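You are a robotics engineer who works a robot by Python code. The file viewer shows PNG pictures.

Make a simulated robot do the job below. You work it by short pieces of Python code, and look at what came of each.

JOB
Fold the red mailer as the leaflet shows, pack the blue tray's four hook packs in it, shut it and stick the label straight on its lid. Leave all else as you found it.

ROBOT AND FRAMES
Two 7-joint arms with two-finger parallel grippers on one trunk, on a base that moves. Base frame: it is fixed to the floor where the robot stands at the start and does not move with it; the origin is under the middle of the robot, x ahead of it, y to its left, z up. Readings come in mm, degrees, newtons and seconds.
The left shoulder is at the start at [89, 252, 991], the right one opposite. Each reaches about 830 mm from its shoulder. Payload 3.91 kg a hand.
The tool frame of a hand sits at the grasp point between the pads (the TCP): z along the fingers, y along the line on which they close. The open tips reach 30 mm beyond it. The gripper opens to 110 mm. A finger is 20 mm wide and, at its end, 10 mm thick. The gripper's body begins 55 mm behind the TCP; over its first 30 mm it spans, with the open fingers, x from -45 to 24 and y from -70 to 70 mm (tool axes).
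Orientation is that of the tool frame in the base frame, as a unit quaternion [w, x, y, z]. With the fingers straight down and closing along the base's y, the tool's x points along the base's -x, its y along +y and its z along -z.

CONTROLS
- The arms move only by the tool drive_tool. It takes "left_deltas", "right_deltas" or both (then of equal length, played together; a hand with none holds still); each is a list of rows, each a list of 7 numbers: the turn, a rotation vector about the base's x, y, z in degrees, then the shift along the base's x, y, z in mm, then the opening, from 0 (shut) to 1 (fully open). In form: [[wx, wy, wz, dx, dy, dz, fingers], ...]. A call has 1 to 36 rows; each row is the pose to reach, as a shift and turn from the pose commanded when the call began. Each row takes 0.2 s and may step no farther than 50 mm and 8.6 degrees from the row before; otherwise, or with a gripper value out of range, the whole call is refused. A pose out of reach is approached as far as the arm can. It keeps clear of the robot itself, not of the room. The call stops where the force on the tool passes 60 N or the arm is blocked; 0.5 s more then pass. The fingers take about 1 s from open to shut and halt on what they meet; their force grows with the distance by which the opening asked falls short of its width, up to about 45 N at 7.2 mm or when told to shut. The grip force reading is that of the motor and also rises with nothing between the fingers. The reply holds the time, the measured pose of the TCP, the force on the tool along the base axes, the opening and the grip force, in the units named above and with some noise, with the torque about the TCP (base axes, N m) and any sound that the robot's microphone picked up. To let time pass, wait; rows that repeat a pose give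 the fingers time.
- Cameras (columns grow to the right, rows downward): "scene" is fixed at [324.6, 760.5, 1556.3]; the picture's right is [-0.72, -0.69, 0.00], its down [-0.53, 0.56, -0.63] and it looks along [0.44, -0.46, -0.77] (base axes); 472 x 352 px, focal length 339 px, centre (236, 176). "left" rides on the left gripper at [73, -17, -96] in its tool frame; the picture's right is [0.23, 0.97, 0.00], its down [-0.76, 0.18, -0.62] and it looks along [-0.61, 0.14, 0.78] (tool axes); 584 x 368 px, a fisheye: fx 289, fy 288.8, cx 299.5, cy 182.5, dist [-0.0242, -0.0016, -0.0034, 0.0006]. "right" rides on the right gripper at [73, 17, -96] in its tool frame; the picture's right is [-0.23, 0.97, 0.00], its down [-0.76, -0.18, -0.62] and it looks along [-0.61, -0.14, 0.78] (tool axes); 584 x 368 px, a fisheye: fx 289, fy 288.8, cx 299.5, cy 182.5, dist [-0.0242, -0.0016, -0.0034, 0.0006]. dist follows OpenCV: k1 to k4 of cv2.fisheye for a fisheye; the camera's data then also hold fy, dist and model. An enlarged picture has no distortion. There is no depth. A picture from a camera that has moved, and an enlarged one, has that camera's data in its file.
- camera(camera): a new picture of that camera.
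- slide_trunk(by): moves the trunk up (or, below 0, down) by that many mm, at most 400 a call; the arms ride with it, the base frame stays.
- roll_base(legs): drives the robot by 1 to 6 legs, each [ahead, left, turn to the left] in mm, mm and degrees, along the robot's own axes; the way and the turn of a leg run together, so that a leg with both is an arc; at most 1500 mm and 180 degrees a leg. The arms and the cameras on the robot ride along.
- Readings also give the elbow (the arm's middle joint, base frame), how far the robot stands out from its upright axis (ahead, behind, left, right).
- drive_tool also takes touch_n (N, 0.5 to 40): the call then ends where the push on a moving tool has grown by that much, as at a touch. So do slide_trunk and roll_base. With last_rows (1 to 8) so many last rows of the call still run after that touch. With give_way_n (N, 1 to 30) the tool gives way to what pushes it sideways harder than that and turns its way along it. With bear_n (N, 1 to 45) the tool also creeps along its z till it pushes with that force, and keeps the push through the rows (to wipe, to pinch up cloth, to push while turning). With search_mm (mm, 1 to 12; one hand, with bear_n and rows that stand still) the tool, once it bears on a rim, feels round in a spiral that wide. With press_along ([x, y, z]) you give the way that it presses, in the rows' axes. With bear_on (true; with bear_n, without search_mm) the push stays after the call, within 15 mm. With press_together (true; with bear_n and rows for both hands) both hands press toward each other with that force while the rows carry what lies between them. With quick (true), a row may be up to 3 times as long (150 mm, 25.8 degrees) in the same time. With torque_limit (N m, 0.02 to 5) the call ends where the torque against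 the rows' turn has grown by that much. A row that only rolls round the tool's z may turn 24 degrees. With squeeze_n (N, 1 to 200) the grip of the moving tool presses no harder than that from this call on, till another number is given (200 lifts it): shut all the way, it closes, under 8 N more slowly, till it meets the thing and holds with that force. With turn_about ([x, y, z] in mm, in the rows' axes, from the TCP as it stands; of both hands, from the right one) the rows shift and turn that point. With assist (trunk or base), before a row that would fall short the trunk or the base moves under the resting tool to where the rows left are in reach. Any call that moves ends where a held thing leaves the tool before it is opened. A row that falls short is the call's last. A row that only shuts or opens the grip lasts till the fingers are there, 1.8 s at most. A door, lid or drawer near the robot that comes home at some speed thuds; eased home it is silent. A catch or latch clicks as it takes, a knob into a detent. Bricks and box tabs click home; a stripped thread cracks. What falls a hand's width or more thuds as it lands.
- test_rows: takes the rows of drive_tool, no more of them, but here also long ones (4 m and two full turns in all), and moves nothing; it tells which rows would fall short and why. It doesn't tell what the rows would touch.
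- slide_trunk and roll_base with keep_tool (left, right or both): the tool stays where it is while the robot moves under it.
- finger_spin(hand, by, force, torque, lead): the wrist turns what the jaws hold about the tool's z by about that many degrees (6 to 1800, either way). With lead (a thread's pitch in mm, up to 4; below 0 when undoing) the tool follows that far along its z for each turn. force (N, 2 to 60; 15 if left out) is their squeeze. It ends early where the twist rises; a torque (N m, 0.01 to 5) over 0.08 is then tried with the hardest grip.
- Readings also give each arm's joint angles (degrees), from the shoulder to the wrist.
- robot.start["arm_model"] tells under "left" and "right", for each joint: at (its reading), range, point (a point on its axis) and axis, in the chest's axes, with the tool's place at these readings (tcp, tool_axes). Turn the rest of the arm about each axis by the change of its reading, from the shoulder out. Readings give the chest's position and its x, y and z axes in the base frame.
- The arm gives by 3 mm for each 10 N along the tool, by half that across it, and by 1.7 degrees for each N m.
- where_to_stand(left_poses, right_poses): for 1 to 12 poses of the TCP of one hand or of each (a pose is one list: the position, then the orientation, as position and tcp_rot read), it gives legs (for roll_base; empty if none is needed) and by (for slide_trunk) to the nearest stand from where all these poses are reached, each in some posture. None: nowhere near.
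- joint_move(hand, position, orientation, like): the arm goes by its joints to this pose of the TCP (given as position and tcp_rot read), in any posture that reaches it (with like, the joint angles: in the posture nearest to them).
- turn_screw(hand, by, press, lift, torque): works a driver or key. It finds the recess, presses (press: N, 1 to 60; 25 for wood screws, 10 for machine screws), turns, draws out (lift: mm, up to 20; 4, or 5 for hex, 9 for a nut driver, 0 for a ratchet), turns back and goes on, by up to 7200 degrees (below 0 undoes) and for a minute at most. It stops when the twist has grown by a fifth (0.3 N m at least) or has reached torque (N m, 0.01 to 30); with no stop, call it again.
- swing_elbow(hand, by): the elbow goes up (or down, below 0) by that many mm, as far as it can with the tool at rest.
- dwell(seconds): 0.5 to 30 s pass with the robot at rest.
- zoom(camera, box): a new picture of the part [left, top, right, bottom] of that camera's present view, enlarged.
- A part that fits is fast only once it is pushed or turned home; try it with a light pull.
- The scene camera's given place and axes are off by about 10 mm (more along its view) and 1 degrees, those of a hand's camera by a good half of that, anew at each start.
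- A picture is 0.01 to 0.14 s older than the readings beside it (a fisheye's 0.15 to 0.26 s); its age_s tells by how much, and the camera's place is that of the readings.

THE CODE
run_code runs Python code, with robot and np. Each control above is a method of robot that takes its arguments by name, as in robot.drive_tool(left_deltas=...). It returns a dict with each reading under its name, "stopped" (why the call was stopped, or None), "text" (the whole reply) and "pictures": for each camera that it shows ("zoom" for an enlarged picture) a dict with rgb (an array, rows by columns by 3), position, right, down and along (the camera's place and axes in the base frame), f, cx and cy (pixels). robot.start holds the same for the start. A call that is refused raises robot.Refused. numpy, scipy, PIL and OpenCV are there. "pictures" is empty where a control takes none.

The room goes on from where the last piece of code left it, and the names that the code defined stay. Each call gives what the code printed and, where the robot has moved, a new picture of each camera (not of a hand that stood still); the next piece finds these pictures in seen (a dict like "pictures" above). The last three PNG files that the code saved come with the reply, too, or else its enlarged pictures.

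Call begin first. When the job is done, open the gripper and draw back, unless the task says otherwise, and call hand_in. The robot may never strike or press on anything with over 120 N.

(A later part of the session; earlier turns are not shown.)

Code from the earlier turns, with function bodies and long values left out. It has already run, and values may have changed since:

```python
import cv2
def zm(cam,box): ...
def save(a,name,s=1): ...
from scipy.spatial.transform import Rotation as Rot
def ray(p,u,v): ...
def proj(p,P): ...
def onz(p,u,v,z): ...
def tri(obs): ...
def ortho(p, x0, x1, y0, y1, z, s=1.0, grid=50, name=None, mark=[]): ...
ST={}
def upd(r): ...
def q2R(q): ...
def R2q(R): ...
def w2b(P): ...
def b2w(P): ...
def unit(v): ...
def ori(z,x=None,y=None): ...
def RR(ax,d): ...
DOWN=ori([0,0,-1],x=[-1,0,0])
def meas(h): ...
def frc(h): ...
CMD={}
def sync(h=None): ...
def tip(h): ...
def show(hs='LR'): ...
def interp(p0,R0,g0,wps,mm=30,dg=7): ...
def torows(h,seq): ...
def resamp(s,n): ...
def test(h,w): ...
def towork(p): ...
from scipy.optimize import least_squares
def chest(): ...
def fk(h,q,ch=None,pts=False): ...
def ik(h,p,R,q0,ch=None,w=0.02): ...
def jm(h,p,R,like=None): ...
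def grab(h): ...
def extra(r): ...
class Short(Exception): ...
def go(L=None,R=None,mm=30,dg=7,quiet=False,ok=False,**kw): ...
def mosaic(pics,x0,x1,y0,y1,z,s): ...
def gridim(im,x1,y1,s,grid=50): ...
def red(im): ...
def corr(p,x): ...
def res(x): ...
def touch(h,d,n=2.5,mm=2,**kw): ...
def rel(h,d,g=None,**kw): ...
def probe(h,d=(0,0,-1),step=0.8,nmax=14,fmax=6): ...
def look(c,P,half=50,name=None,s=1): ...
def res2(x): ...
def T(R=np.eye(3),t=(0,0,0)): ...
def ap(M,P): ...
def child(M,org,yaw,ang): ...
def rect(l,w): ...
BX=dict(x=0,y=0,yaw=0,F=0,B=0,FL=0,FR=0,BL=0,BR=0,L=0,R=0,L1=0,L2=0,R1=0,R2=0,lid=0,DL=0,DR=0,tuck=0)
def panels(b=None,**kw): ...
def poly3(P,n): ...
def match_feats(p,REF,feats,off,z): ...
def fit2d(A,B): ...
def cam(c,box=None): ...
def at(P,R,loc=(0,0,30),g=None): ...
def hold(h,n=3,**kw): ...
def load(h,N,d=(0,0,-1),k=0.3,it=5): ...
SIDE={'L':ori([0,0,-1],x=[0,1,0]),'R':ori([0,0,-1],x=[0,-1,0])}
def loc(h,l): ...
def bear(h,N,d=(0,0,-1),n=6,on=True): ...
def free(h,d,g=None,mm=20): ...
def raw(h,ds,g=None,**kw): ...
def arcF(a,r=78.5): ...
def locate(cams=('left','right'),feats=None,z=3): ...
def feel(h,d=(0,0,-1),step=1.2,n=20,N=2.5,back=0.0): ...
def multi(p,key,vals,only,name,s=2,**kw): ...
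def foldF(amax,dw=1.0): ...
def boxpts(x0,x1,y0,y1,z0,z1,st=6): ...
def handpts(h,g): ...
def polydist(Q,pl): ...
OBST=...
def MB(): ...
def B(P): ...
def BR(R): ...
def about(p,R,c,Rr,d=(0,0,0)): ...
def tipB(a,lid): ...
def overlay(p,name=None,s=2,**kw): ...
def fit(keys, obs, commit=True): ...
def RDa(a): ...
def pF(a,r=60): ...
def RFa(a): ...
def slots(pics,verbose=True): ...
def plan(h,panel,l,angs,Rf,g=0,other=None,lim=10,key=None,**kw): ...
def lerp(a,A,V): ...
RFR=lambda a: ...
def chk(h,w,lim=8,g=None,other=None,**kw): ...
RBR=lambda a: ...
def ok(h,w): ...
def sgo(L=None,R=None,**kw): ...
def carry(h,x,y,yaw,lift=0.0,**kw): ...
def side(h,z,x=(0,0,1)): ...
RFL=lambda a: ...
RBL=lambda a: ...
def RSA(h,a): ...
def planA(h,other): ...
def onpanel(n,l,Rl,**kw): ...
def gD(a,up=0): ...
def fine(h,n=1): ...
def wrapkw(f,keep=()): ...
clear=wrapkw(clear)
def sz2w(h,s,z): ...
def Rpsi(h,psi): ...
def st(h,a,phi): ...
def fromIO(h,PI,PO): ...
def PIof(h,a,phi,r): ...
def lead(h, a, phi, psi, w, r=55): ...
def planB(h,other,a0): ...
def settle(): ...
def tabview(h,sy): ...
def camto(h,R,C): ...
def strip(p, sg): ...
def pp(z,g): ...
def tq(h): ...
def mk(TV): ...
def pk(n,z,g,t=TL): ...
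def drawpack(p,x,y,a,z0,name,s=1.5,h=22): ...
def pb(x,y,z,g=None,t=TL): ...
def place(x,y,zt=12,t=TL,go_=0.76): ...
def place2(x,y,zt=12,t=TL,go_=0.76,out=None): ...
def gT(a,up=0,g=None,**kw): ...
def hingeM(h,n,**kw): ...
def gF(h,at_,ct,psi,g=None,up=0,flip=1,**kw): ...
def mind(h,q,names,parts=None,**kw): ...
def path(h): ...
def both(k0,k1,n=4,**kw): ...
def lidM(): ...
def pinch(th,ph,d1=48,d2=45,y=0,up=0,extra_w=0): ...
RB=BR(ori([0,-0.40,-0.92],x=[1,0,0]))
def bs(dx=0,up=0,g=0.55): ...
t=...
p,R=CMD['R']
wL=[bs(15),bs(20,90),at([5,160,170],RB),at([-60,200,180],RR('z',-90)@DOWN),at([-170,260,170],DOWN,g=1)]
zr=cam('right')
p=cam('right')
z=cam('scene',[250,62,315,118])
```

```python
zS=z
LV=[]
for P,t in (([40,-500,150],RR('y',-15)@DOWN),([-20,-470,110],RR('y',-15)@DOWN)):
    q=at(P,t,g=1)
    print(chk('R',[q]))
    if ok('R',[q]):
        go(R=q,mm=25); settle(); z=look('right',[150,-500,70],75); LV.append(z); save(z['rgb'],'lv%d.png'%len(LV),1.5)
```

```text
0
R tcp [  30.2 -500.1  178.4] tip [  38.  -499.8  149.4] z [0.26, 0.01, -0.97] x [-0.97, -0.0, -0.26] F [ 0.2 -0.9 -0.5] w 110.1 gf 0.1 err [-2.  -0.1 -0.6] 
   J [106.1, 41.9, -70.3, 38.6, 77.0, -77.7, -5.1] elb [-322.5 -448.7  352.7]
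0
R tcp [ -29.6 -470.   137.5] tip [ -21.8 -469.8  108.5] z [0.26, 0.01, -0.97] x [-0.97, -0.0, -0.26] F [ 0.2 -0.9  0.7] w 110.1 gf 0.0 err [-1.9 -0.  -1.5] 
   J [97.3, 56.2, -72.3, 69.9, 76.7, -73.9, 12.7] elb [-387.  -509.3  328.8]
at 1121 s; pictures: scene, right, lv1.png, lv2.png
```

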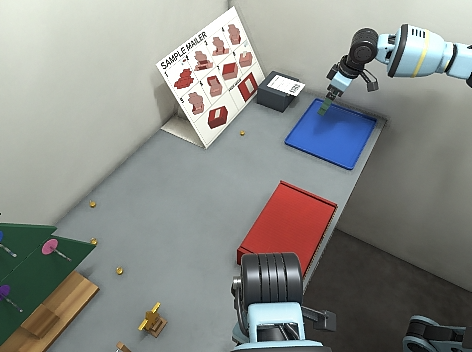

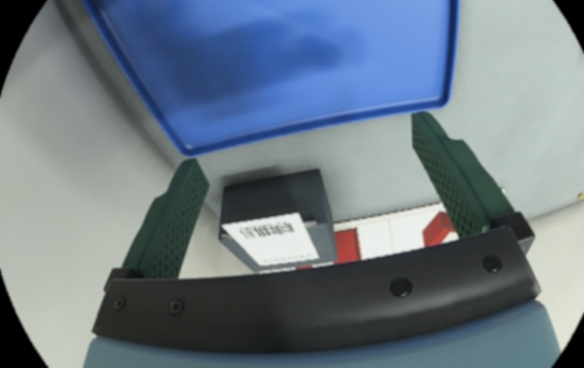

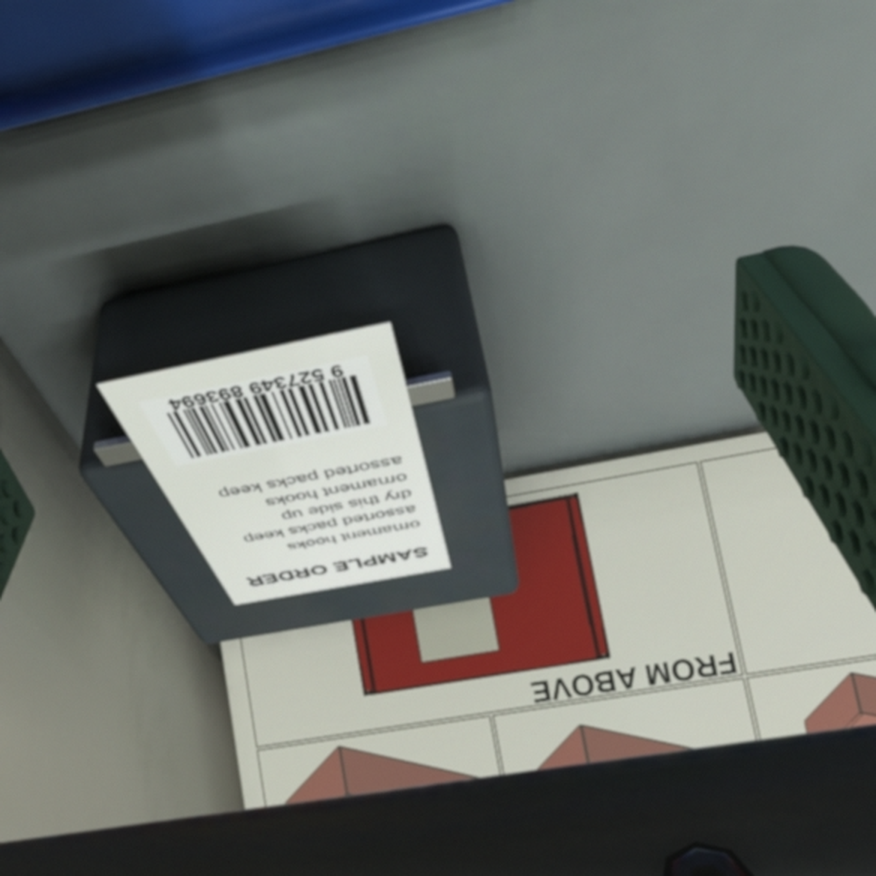

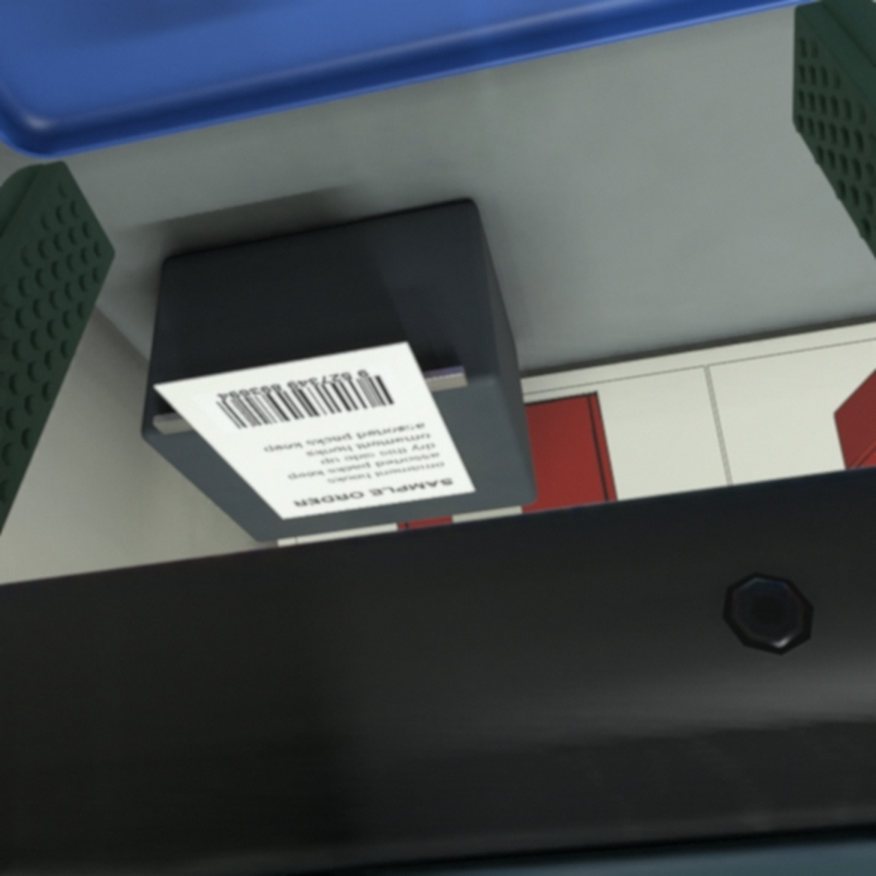

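```python
def un(u,v,s): return ((u+0.5)/s-0.5,(v+0.5)/s-0.5)
pts={'NL':((391,321),(408,342),(644,429)),'NR':((96,383),(154,385),(759,282)),'FL':((451,568),(475,490),(276,296)),'FR':((235,604),(283,519),(399,163)),'barL':((454,377),(467,373),(545,425)),'baseL':((452,226),(472,201),(474,637))}
LC={}
for k,(a,b,c) in pts.items():
    o=[(LV[0],*un(*a,1.5)),(LV[1],*un(*b,1.5)),(zS,*un(*c,2))]
    P,e=tri(o); P2,e2=tri(o[:2]); LC[k]=P; print(k,P,e,'| hand only',P2,e2)
for a,b in (('NL','NR'),('FL','FR'),('NL','FL'),('NR','FR')):
    d=LC[b]-LC[a]; print(a,b,np.linalg.norm(d).round(1),np.degrees(np.arctan2(d[1],d[0])).round(1),d[2].round(1))
```

```text
NL [  95.1 -497.7   75. ] [1.0, 0.9, 0.5] | hand only [  94.4 -497.5   75.2] [0.9, 0.9]
NR [  95.  -574.8   75.2] [1.1, 1.1, 1.0] | hand only [  93.7 -574.    75.7] [0.9, 0.9]
FL [ 209.5 -497.9   75.5] [0.8, 1.1, 0.7] | hand only [ 212.2 -498.    73.8] [0.9, 0.9]
FR [ 209.2 -574.4   75.4] [1.0, 0.9, 0.3] | hand only [ 207.1 -573.6   76.4] [0.9, 0.9]
barL [ 119.1 -485.1   74.8] [1.0, 1.1, 0.7] | hand only [ 119.3 -484.9   74.2] [1.0, 1.0]
baseL [ 128.1 -477.3    2. ] [0.9, 0.8, 0.7] | hand only [ 127.9 -477.2    1.8] [0.8, 0.8]
NL NR 77.1 -90.1 0.3
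FL FR 76.5 -90.2 -0.0
NL FL 114.4 -0.1 0.5
NR FR 114.2 0.2 0.2
at 1121 s; pictures: none, as the robot has not moved
```

```python
print([j['range'] for j in robot.start['arm_model']['right']['joints']] if 'joints' in robot.start['arm_model']['right'] else robot.start['arm_model']['right'].keys())
OBST['disp']=(119,228,-596,-476,0,75); OBST['trayrim1']=(54,61,-610,-335,0,13); OBST['trayrim2']=(-178,-171,-610,-335,0,13); OBST['trayrim3']=(-178,61,-342,-335,0,13)
HZ=ori([1,0,0],x=[0,-1,0])
LAB=T(np.eye(3),[152.2,-536.2,75.3])
for yaw,pit,yy in ((0,2,-515),(-5,2,-516),(-8,3,-518)):
    Rg=RR('z',yaw)@RR('y',pit)@HZ
    g0=at([113,yy,75.3],Rg,g=0.15); pre=at([80,yy+3,76],Rg,g=0.15)
    print(yaw,clear('R',*g0,lim=25))
    H=np.linalg.inv(LAB)@T(g0[1],g0[0])
    Mp=MB()@T(np.eye(3),[2+57.15,0,82.5])@T(RR('y',11),[0,0,0])@T(np.eye(3),[-57.15,0,0])@H
    test('R',[at([20,-470,150],RR('y',35)@HZ),at([70,yy,130],Rg),pre,g0,(g0[0]+[-10,0,50],Rg),at([0,-300,170],Rg),(Mp[:3,3]+[0,0,50],Mp[:3,:3]),(Mp[:3,3],Mp[:3,:3]),(Mp[:3,3]-Mp[:3,2]*35,Mp[:3,:3])])
```

```text
dict_keys(['at', 'range', 'point', 'axis', 'slides', 'tcp', 'tool_axes'])
0 ['f+/disp 6', 'f-/disp 10', 'body/table 8', 'body/tray 5', 'wrist/table 21', 'wrist/tray 18', 'cam/wall 19']
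every row is in reach
-5 ['f+/disp 5', 'f-/disp 10', 'body/table 8', 'body/tray 5', 'wrist/table 21', 'wrist/tray 18']
every row is in reach
-8 ['f+/disp 5', 'f-/disp 10', 'body/table 10', 'body/tray 7', 'wrist/table 25', 'wrist/tray 22']
every row is in reach
at 1121 s; pictures: scene
```

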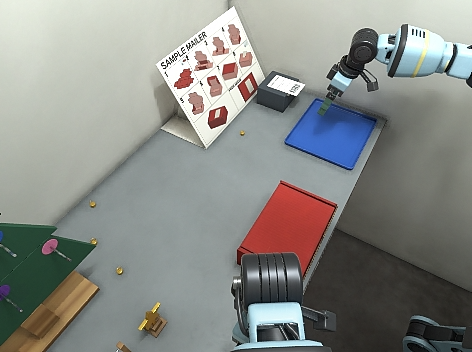

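```python
Rg=RR('z',-4)@RR('y',2)@HZ
w=[at([0,-440,160],RR('z',40)@RR('y',-25)@DOWN,g=0.5),at([30,-470,150],RR('y',40)@HZ,g=0.25),at([72,-514,125],Rg,g=0.25)]
print(chk('R',w,lim=15)); sgo(R=w,mm=25)
sgo(R=at([72,-514,92],Rg,g=0.25),mm=6,touch_n=4); settle()
z=cam('scene',[255,55,415,175]); save(z['rgb'],'s.png',2)
p=cam('right'); save(p['rgb'],'r.png',2)
```

```text
0
R tcp [  41.4 -512.1  125.3] tip [  71.3 -514.2  124.1] z [1.0, -0.07, -0.04] x [-0.07, -1.0, 0.01] F [ 0.2  0.8 -0.7] w 27.2 gf 0.0 err [-0.7 -0.2 -0.7] 
   J [50.3, 40.6, -15.3, 67.0, -21.4, -0.1, -25.9] elb [-452.3 -462.   169.7]
R tcp [  40.5 -511.8   92.1] tip [  70.4 -513.9   90.9] z [1.0, -0.07, -0.04] x [-0.07, -1.0, 0.0] F [-0.2  1.   0.6] w 27.2 gf 0.1 err [-1.6  0.1 -0.9] 
   J [50.1, 35.1, -10.0, 60.7, -24.4, 5.5, -29.9] elb [-444.6 -434.8  152.8]
at 1128 s; pictures: scene, right, s.png, r.png
```

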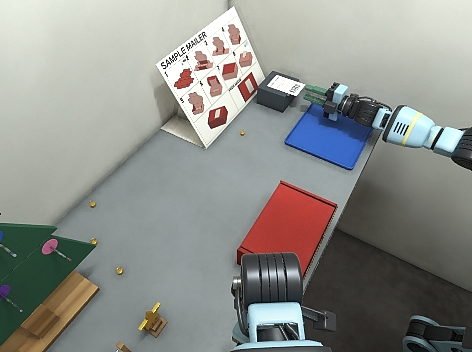

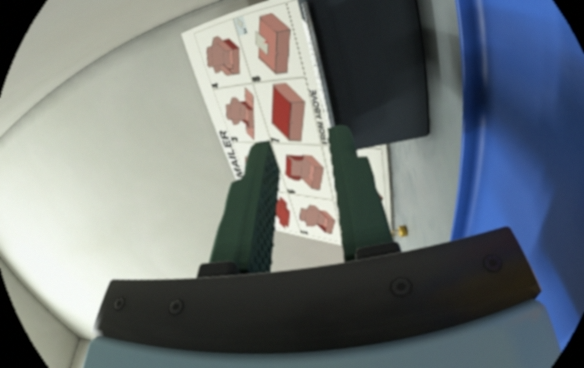

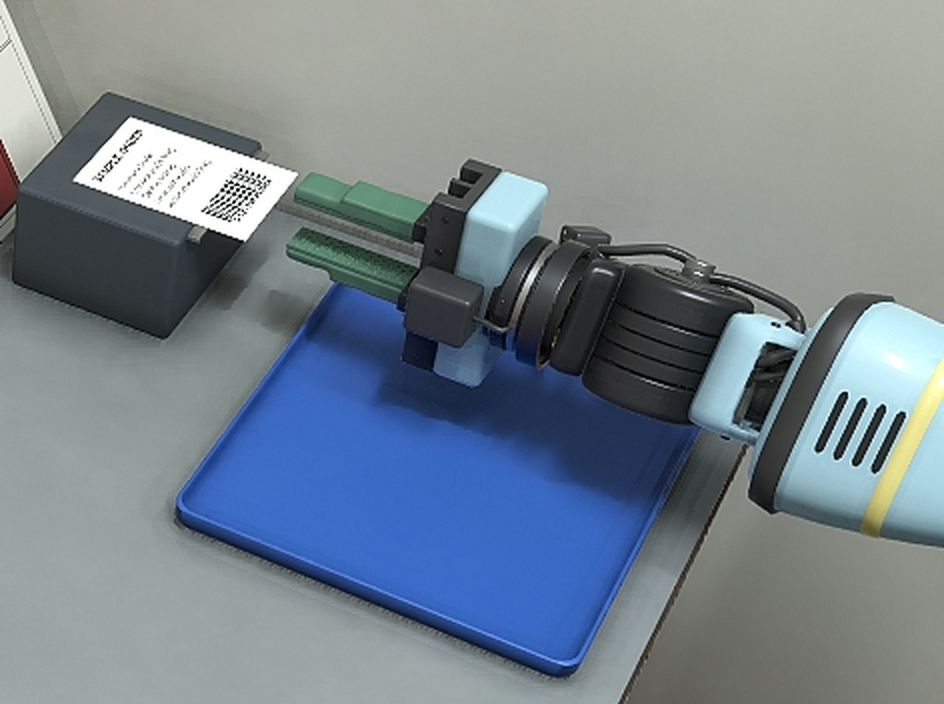

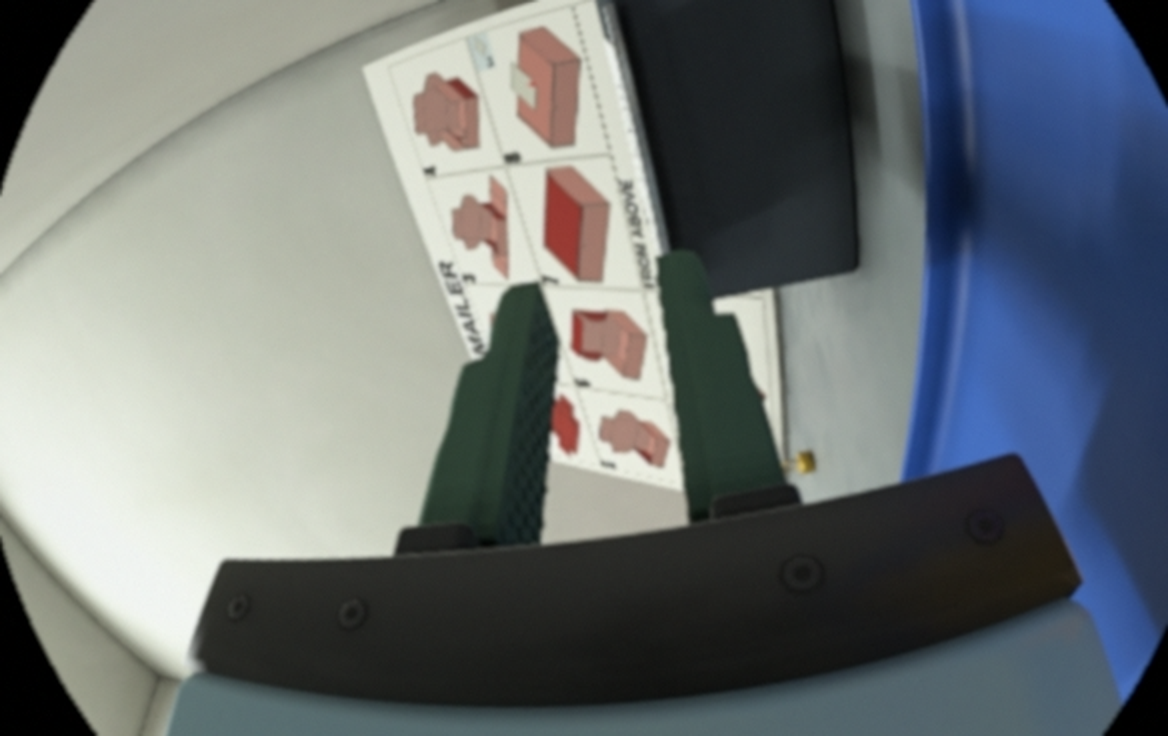

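```python
def marks(p,Ps,name,s=1.5,lines=()):
    im=cv2.resize(np.ascontiguousarray(p['rgb']),None,fx=s,fy=s,interpolation=cv2.INTER_CUBIC)
    for P in Ps:
        uv=(proj(p,np.asarray(P,float))+0.5)*s-0.5; cv2.drawMarker(im,tuple(int(round(a)) for a in uv),(0,255,255),cv2.MARKER_CROSS,9,1)
    for a,b,c in lines:
        uv=(proj(p,np.linspace(a,b,10))+0.5)*s-0.5; cv2.polylines(im,[np.round(uv).astype(np.int32)],False,c,1)
    save(im,name)
sgo(R=at([76,-514.4,76.5],Rg,g=0.2),mm=4,touch_n=4); fine('R'); settle(); show('R')
z=look('right',[100,-535,75],60)
marks(z,[[95,y,zz] for y in (-498,-520,-545,-574.5) for zz in (72.3,75.3,78.3)]+[[209.3,y,75.3] for y in (-498,-574.5)],'r.png')
print(z['position'])
```

```text
R tcp [  45.  -511.7   78.3] tip [  74.9 -513.8   77.1] z [1.0, -0.07, -0.04] x [-0.07, -1.0, 0.0] F [-0.   0.3 -0.4] w 22.1 gf 0.1 err [-1.1  0.6  0.8] 
   J [51.3, 32.5, -7.9, 56.2, -25.6, 8.8, -32.3] elb [-439.  -421.6  147.5]
R tcp [  45.6 -513.    76.1] tip [  75.5 -515.    75.1] z [1.0, -0.07, -0.03] x [-0.07, -1.0, -0.0] F [-0.6 -0.5  0.1] w 22.1 gf 0.1 err [-0.5 -0.7 -1.4] 
   J [51.7, 31.7, -7.0, 55.0, -25.8, 9.9, -33.1] elb [-435.6 -419.3  146.6]
[ -51.7 -580.5   63. ]
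at 1130 s; pictures: scene, right, r.png
```

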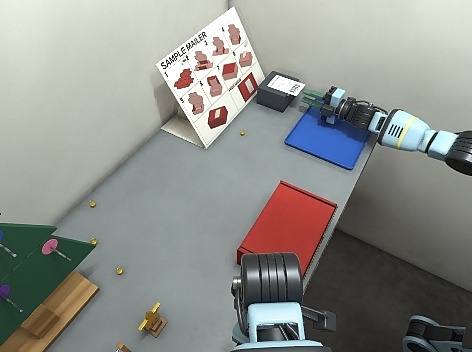

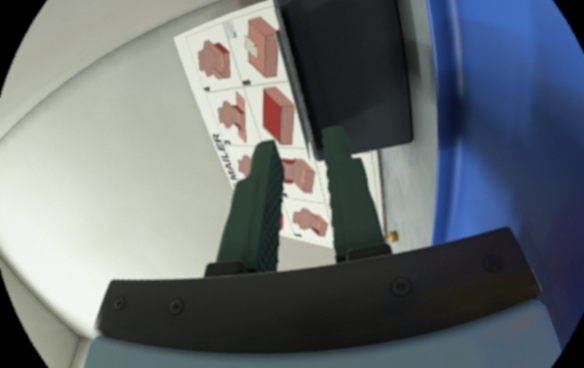

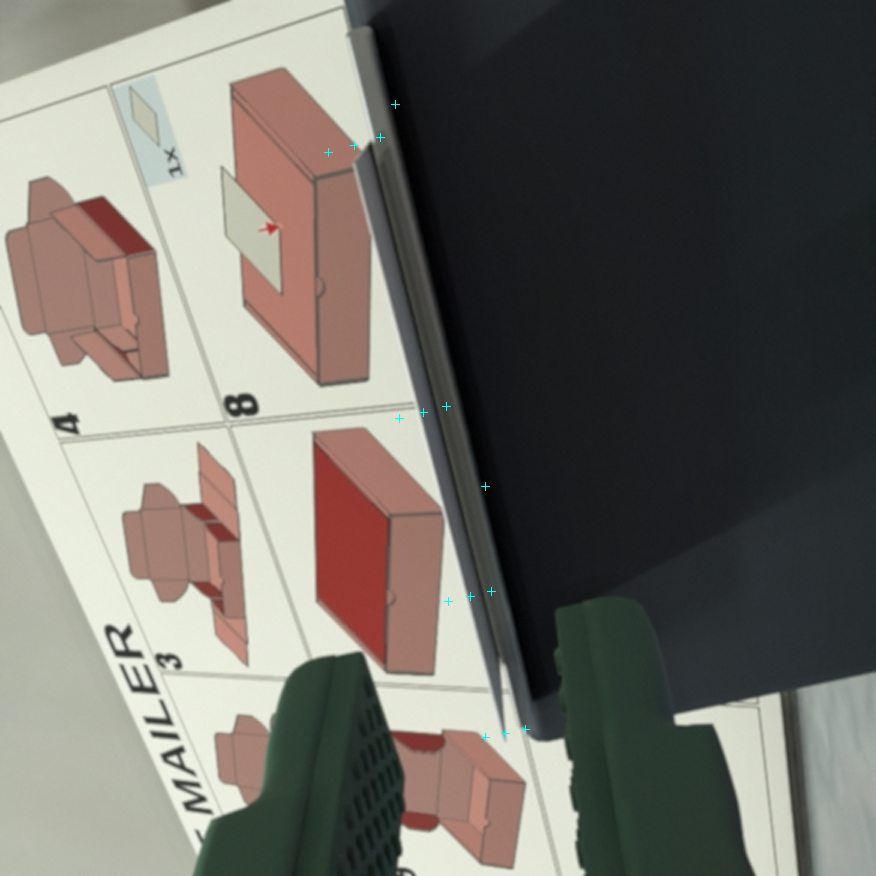

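```python
ST.pop('heard',None)
q=at([112.5,-517,75.3],Rg,g=0.2)
r=go(R=q,mm=4,touch_n=3,quiet=True); print(r['stopped']); fine('R'); settle(); show('R')
e=tip('R')-[112.5,-517,75.3]
if abs(e[2])>0.6: go(R=[(CMD['R'][0]-[0,0,e[2]],Rg)]*3,quiet=True); print(tip('R'))
p,R=CMD['R']; go(R=[(p,R,0.1)]*2+[(p,R,0.05)]*2+[(p,R,0)]*5,squeeze_n=20); settle(); print(frc('R'),tq('R'),ST.get('heard'))
GRAB=meas('R')
z=cam('scene',[250,62,330,122]); save(z['rgb'],'s.png',2)
z=look('right',[110,-535,75],60,'r.png',1.5)
```

```text
None
R tcp [  81.2 -514.4   76.9] tip [ 111.1 -516.4   75.9] z [1.0, -0.07, -0.03] x [-0.07, -1.0, -0.0] F [ 0.4 -0.2 -0.2] w 22.1 gf 0.2 err [-1.4  0.5  0.6] 
   J [62.3, 28.1, -7.1, 39.5, -27.5, 16.2, -36.8] elb [-383.6 -397.4  171.7]
[ 111.3 -516.1   74.7]
R tcp [  82.4 -515.7   76.5] tip [ 112.4 -517.8   75.5] z [1.0, -0.07, -0.03] x [-0.07, -1.0, 0.0] F [ 0.7 -0.4  2. ] w 0.0 gf 15.1 err [-0.1 -0.8  0.8] 
   J [62.3, 28.0, -6.9, 39.4, -27.6, 16.2, -37.1] elb [-385.2 -399.8  171.4]
[ 1.1 -0.5  0.8] [-0.  -0.2 -0. ] None
at 1138 s; pictures: scene, right, s.png, r.png
```

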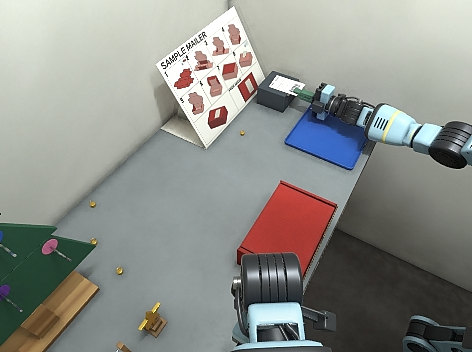

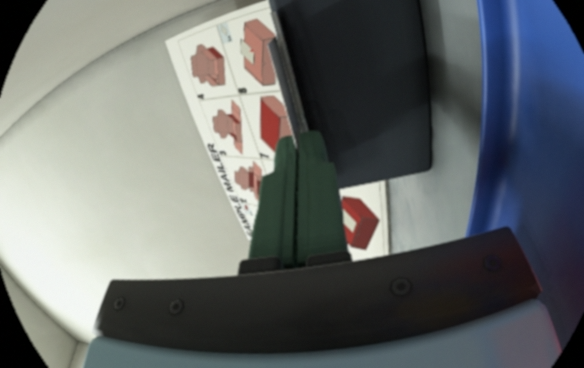

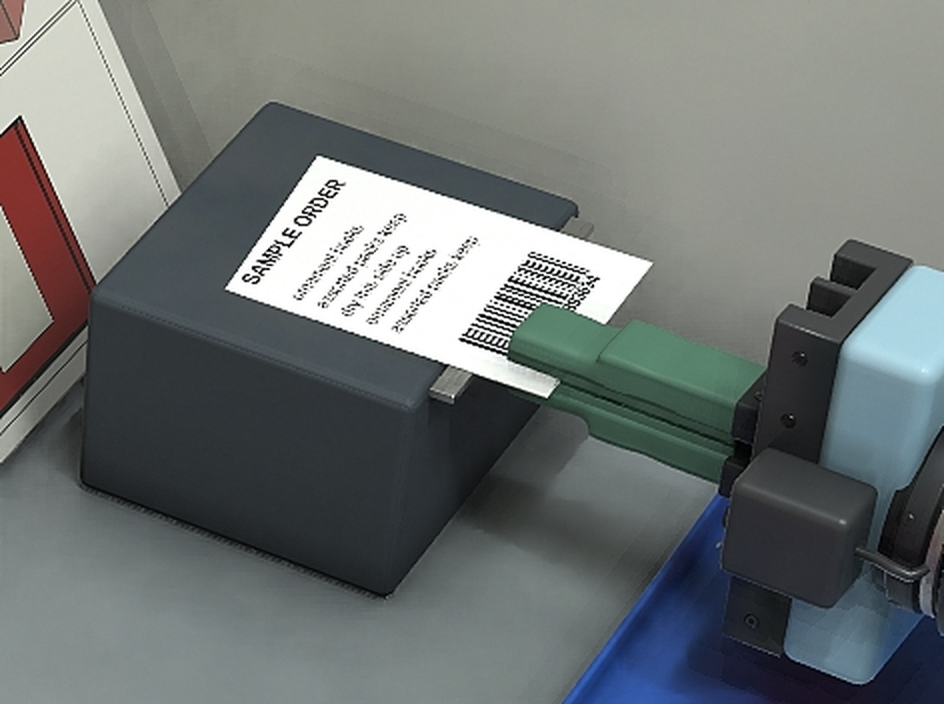

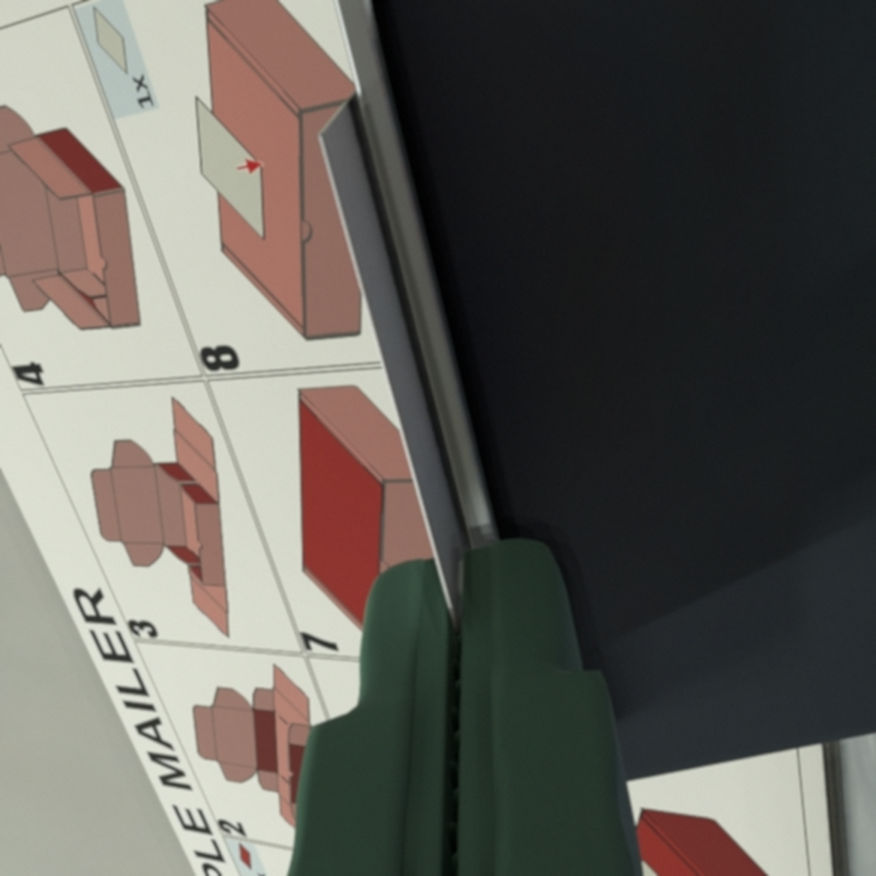

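```python
p,R=CMD['R']
for dz in (2,4,7,11):
    r=go(R=[(p+[0,0,dz],R)]*3,quiet=True,ok=True); print(dz,frc('R'),tq('R'),ST.get('heard'),ST['right_finger_force'],r['stopped'])
    if np.linalg.norm(frc('R'))>6 or r['stopped']: break
settle()
z=cam('scene',[250,62,330,122]); save(z['rgb'],'s.png',2)
z=look('right',[130,-535,80],70,'r.png',1.5)
```

```text
2 [ 1.   0.6 -0.3] [-0.  -0.1 -0. ] None 14.4 None
4 [-0.3 -0.4  0. ] [0. 0. 0.] None 14.7 None
7 [-1.  -0.3 -0.7] [-0.  0.  0.] None 14.7 None
11 [ 0.2 -0.  -0.5] [-0. -0.  0.] None 14.8 None
at 1141 s; pictures: scene, right, s.png, r.png
```

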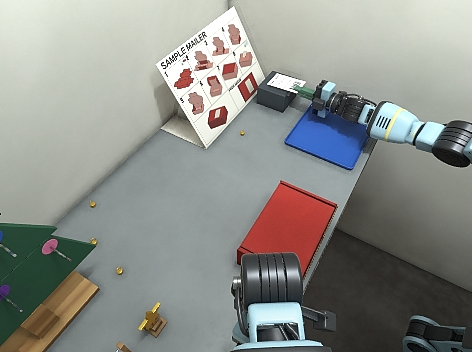

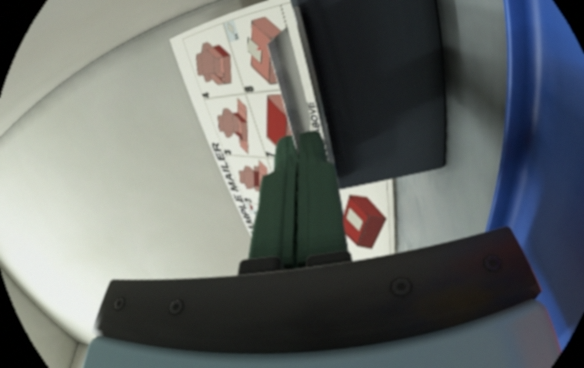

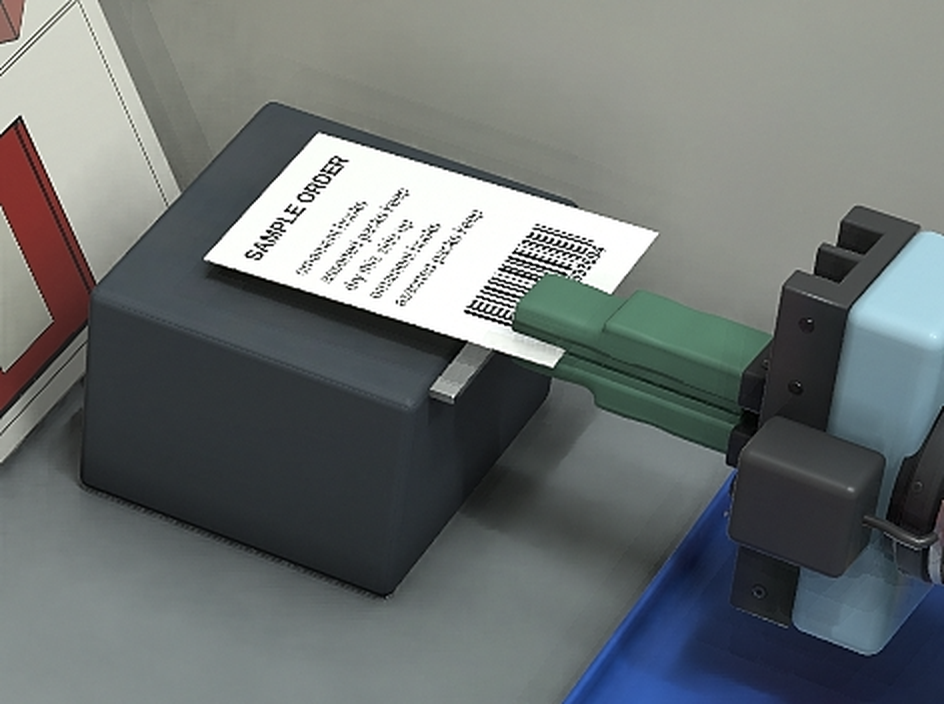

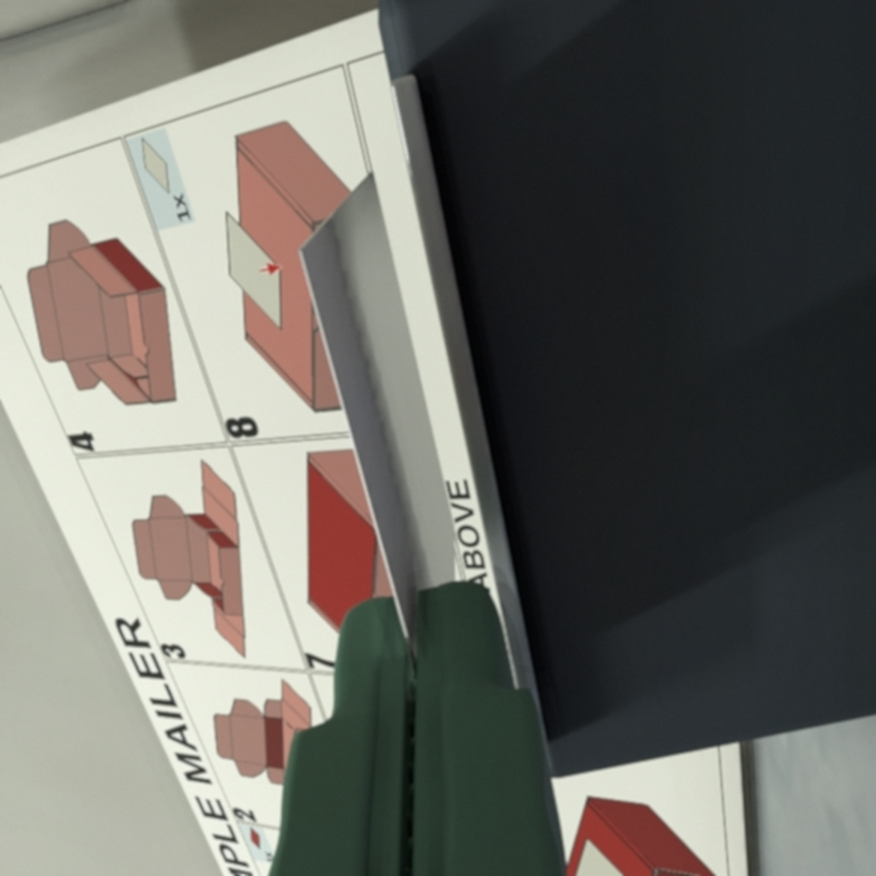

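```python
HL_=np.linalg.inv(T(GRAB[1],GRAB[0]))@LAB   # label in the tool frame (nominal)
def toolfor(M): A=M@np.linalg.inv(HL_); return (A[:3,3],A[:3,:3])
def labM(up,pit,x=2,y=0,yaw=0,roll=0): return MB()@T(RR('z',yaw),[x,y,0])@T(np.eye(3),[57.15,0,82+up])@T(RR('y',pit)@RR('x',roll),[0,0,0])@T(np.eye(3),[-57.15,0,0])
p,R=CMD['R']
w=[(p+[-10,5,45],R),at([20,-400,160],RR('y',6)@R),at([-100,-220,165],RR('y',9)@R),toolfor(labM(45,11))]
print(chk('R',w,lim=15)); sgo(R=w,mm=16,dg=3); settle()
z=look('scene',B([0,0,100]),60); save(z['rgb'],'s.png',2)
```

```text
[  80.1 -513.7   98. ] ['f+/disp 15']
1
R tcp [-177.     5.4  152.5] tip [-147.8    3.5  145.8] z [0.97, -0.07, -0.22] x [-0.06, -1.0, 0.02] F [-0.8  0.1  0.3] w 0.0 gf 14.3 err [-1.6 -0.1  0.1] 
   J [42.5, 3.2, -59.9, 114.0, -51.3, -80.8, -33.3] elb [-477.  -240.7   71.8]
at 1151 s; pictures: scene, right, s.png
```

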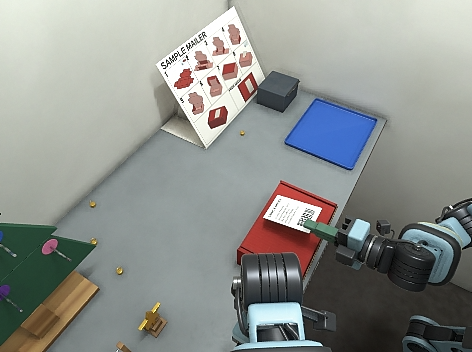

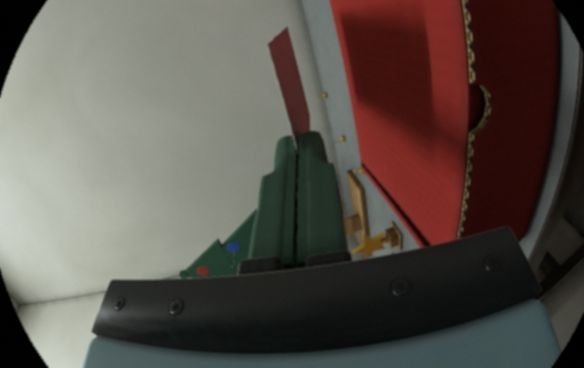

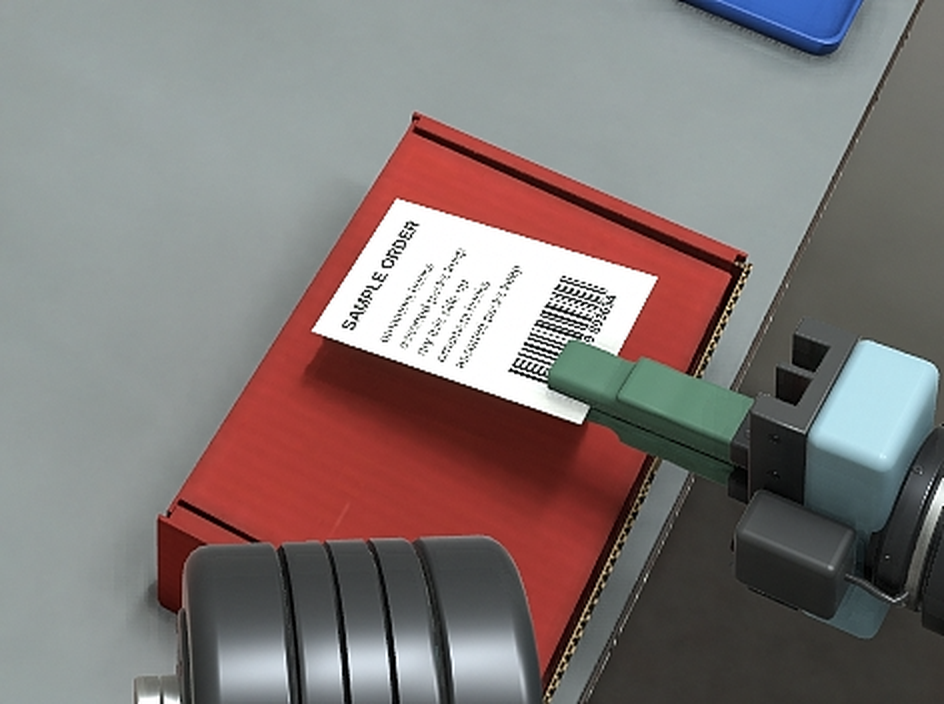

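```python
o=(*CMD['R'],0)
SL=BR(SIDE['L'])
w=[at([-130,200,200],RR('z',-45)@DOWN,g=1),at(B([5,45,215]),SL,g=1)]
print(chk('L',w,other=o,lim=15)); sgo(L=w,mm=30); settle(); settle()
zL=look('left',B([0,0,100]),135); zS2=look('scene',B([0,0,100]),60); zR=look('right',B([0,-20,135]),90)
save(zL['rgb'],'l.png',2); save(zS2['rgb'],'s.png',2); save(zR['rgb'],'r.png',2)
TOOL0=meas('R')
```

```text
0
L tcp [-106.7   31.5  246.3] tip [-106.8   31.5  216.3] z [-0.0, -0.0, -1.0] x [-0.01, 1.0, -0.0] F [ 0.1 -1.1  0.2] w 110.1 gf 0.1 err [-1.4  1.1  1.3] 
   J [112.9, 11.2, -77.3, 77.9, 84.9, -101.3, -24.0] elb [-259.7  294.4  378.2]
at 1155 s; pictures: scene, left, l.png, s.png, r.png
```

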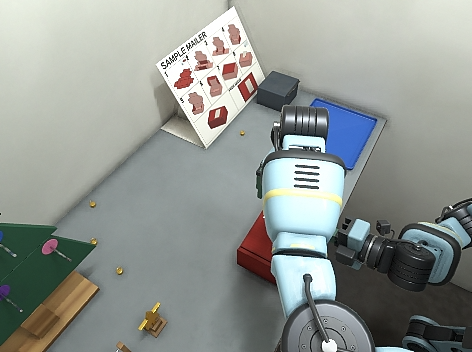

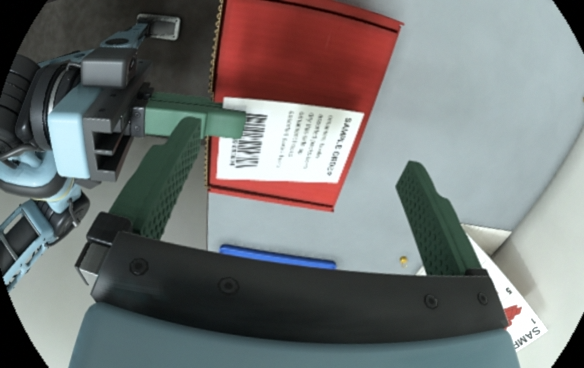

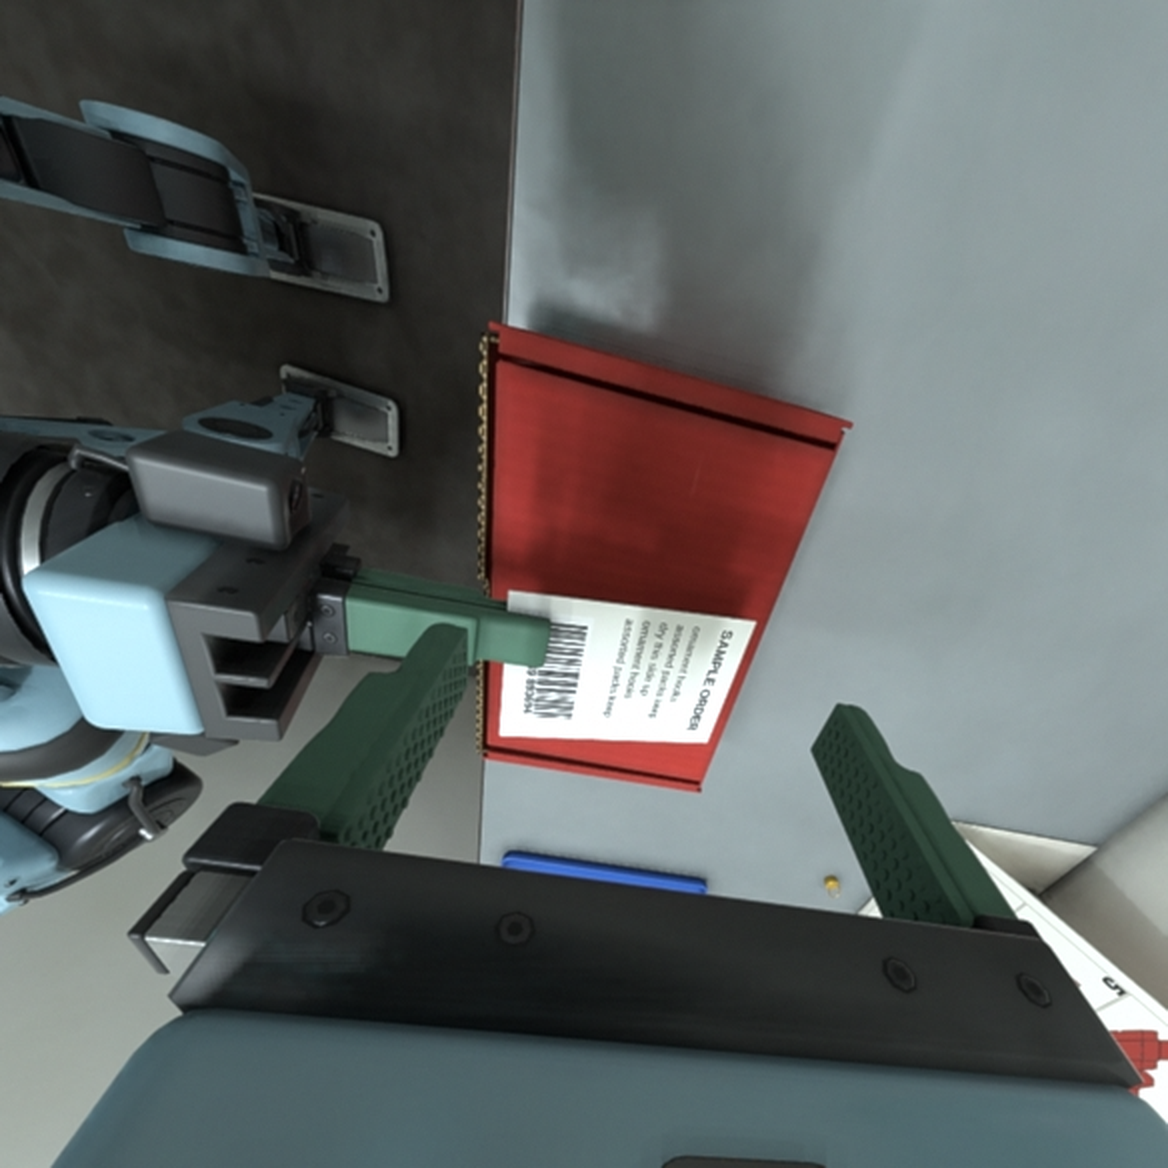

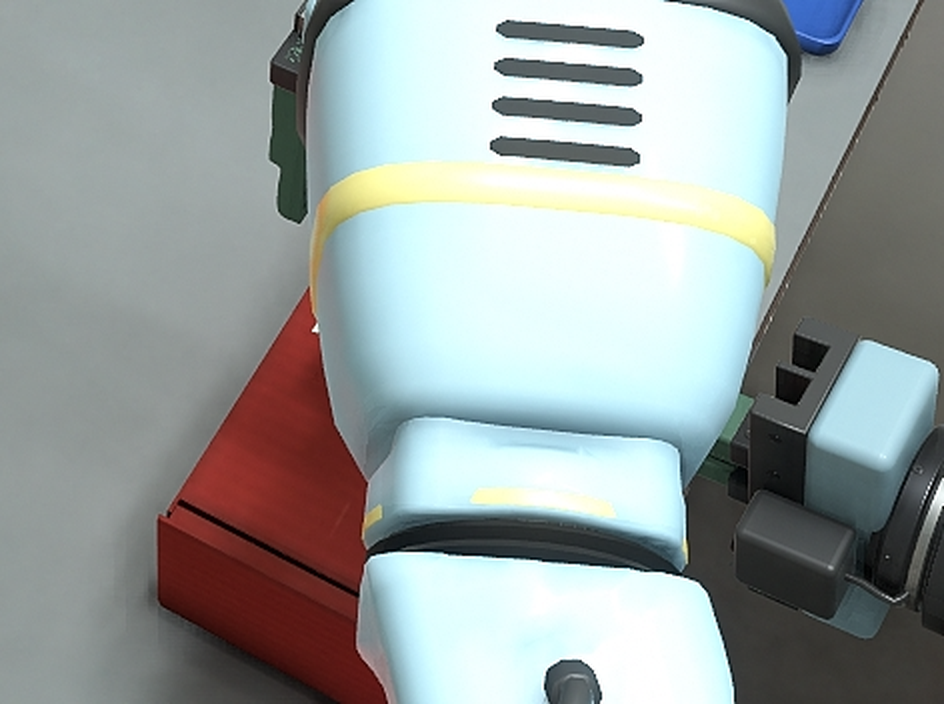

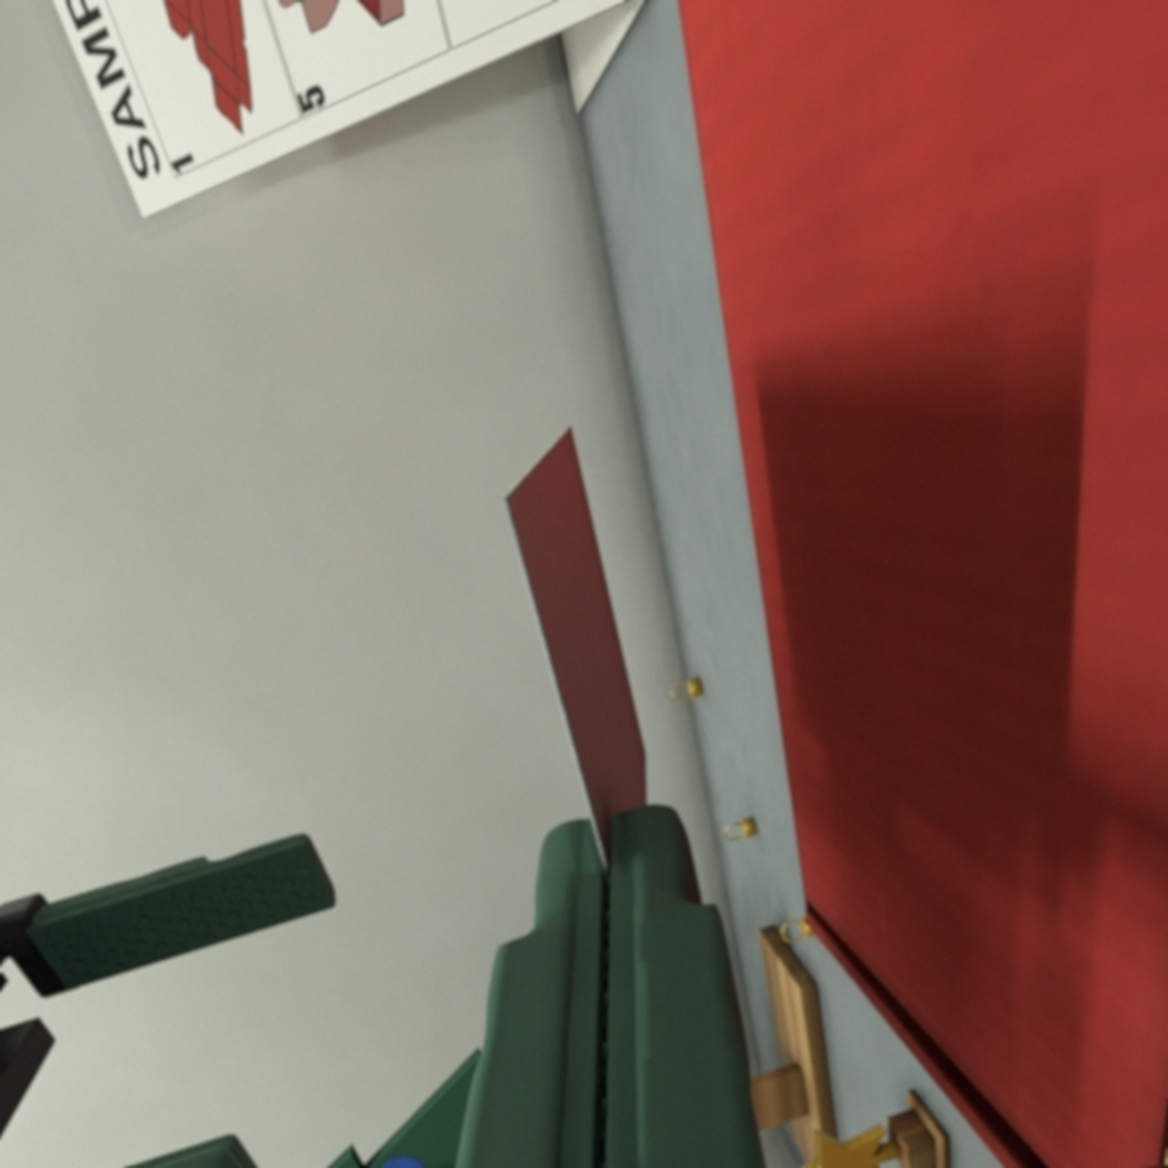

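```python
LCn={'NL':[-57.15,38.1,0],'NR':[-57.15,-38.1,0],'FL':[57.15,38.1,0],'FR':[57.15,-38.1,0]}
def fitlab(obs,M0):
    def Mv(v): return M0@T(Rot.from_rotvec(np.radians(v[3:6])).as_matrix(),v[:3])
    def f(v):
        M=Mv(v); e=[]
        for p,s,k,u,w in obs:
            P=ap(M,LCn[k]); d=np.linalg.norm(P-p['position']); e+=list((proj(p,P)-un(u,w,s))*d/p['f'])
        return np.array(e)
    s_=least_squares(f,np.zeros(6)); print('d',s_.x.round(2),'res mm',s_.fun.round(1)); return Mv(s_.x)
oL=[(zL,2,'NL',509,591),(zL,2,'NR',498,737),(zL,2,'FL',756,620),(zL,2,'FR',709,743)]
oR=[(zR,2,'NR',506,498),(zR,2,'FR',571,427),(zR,2,'FL',646,755)]
oS=[(z,2,'FL',311,332),(z,2,'FR',396,199),(z,2,'NR',657,276),(z,2,'NL',582,424)]
M0=T(TOOL0[1],TOOL0[0])@HL_
Ma=fitlab(oL+oR+oS,M0); Mb=fitlab(oL+oR,M0); Mc=fitlab(oS+oR,M0)
for M in (M0,Ma,Mb,Mc): print(np.array([ap(np.linalg.inv(MB())@M,LCn[k]) for k in LCn]).round(1).tolist())
def orthoB(p,zz,s=4,x0=-100,x1=100,y0=-135,y1=135):
    xs=np.arange(x1,x0,-1/s); ys=np.arange(y1,y0,-1/s); Y,X=np.meshgrid(ys,xs)
    uv=proj(p,B(np.stack([X,Y,np.full_like(X,zz)],-1))).astype(np.float32)
    im=cv2.remap(np.ascontiguousarray(p['rgb']),uv[...,0],uv[...,1],cv2.INTER_CUBIC); ov=im.copy()
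    for x in (-76.5,0,81): r=int(round((x1-x)*s)); cv2.line(ov,(0,r),(im.shape[1],r),(0,255,255),1)
    for y in (-120.5,-109.5,0,109.5,120.5): c=int(round((y1-y)*s)); cv2.line(ov,(c,0),(c,im.shape[0]),(0,255,255),1)
    return cv2.addWeighted(im,0.5,ov,0.5,0)
save(orthoB(zL,81.5),'ol.png'); save(orthoB(z,81.5),'os.png')
```

```text
d [ 0.3  0.5 -0.3 -0.6  2.  -0. ] res mm [-0.6  0.7  0.5  0.5  0.   1.4 -1.   0.8  0.2  0.1  0.4  1.1  1.1  0.6
  0.1 -0.1 -0.2 -0.1 -0.3  0.4 -0.8  0.2]
d [ 0.5  0.7 -0.4 -0.7  1.9 -0.1] res mm [-0.2  0.4  0.7  0.3  0.3  1.5 -0.9  0.8  0.4  0.3  0.4  1.1  1.1  0.5]
d [ 0.1  0.2 -0.1 -0.3  2.  -0.1] res mm [ 0.4 -0.6  0.3 -0.4  0.1  0.2 -0.5 -0.3 -0.  -0.3  0.2  0.5  0.6  0.4]
[[-54.8, 37.8, 149.0], [-54.6, -38.4, 149.0], [57.5, 38.1, 127.3], [57.6, -38.1, 127.3]]
[[-54.2, 38.4, 150.1], [-53.9, -37.8, 150.9], [57.2, 38.6, 124.6], [57.5, -37.6, 125.4]]
[[-53.9, 38.6, 149.9], [-53.7, -37.6, 150.8], [57.5, 38.6, 124.4], [57.7, -37.6, 125.4]]
[[-54.3, 38.1, 150.7], [-54.1, -38.1, 151.1], [57.1, 38.2, 125.0], [57.3, -38.0, 125.4]]
at 1155 s; pictures: ol.png, os.png
```

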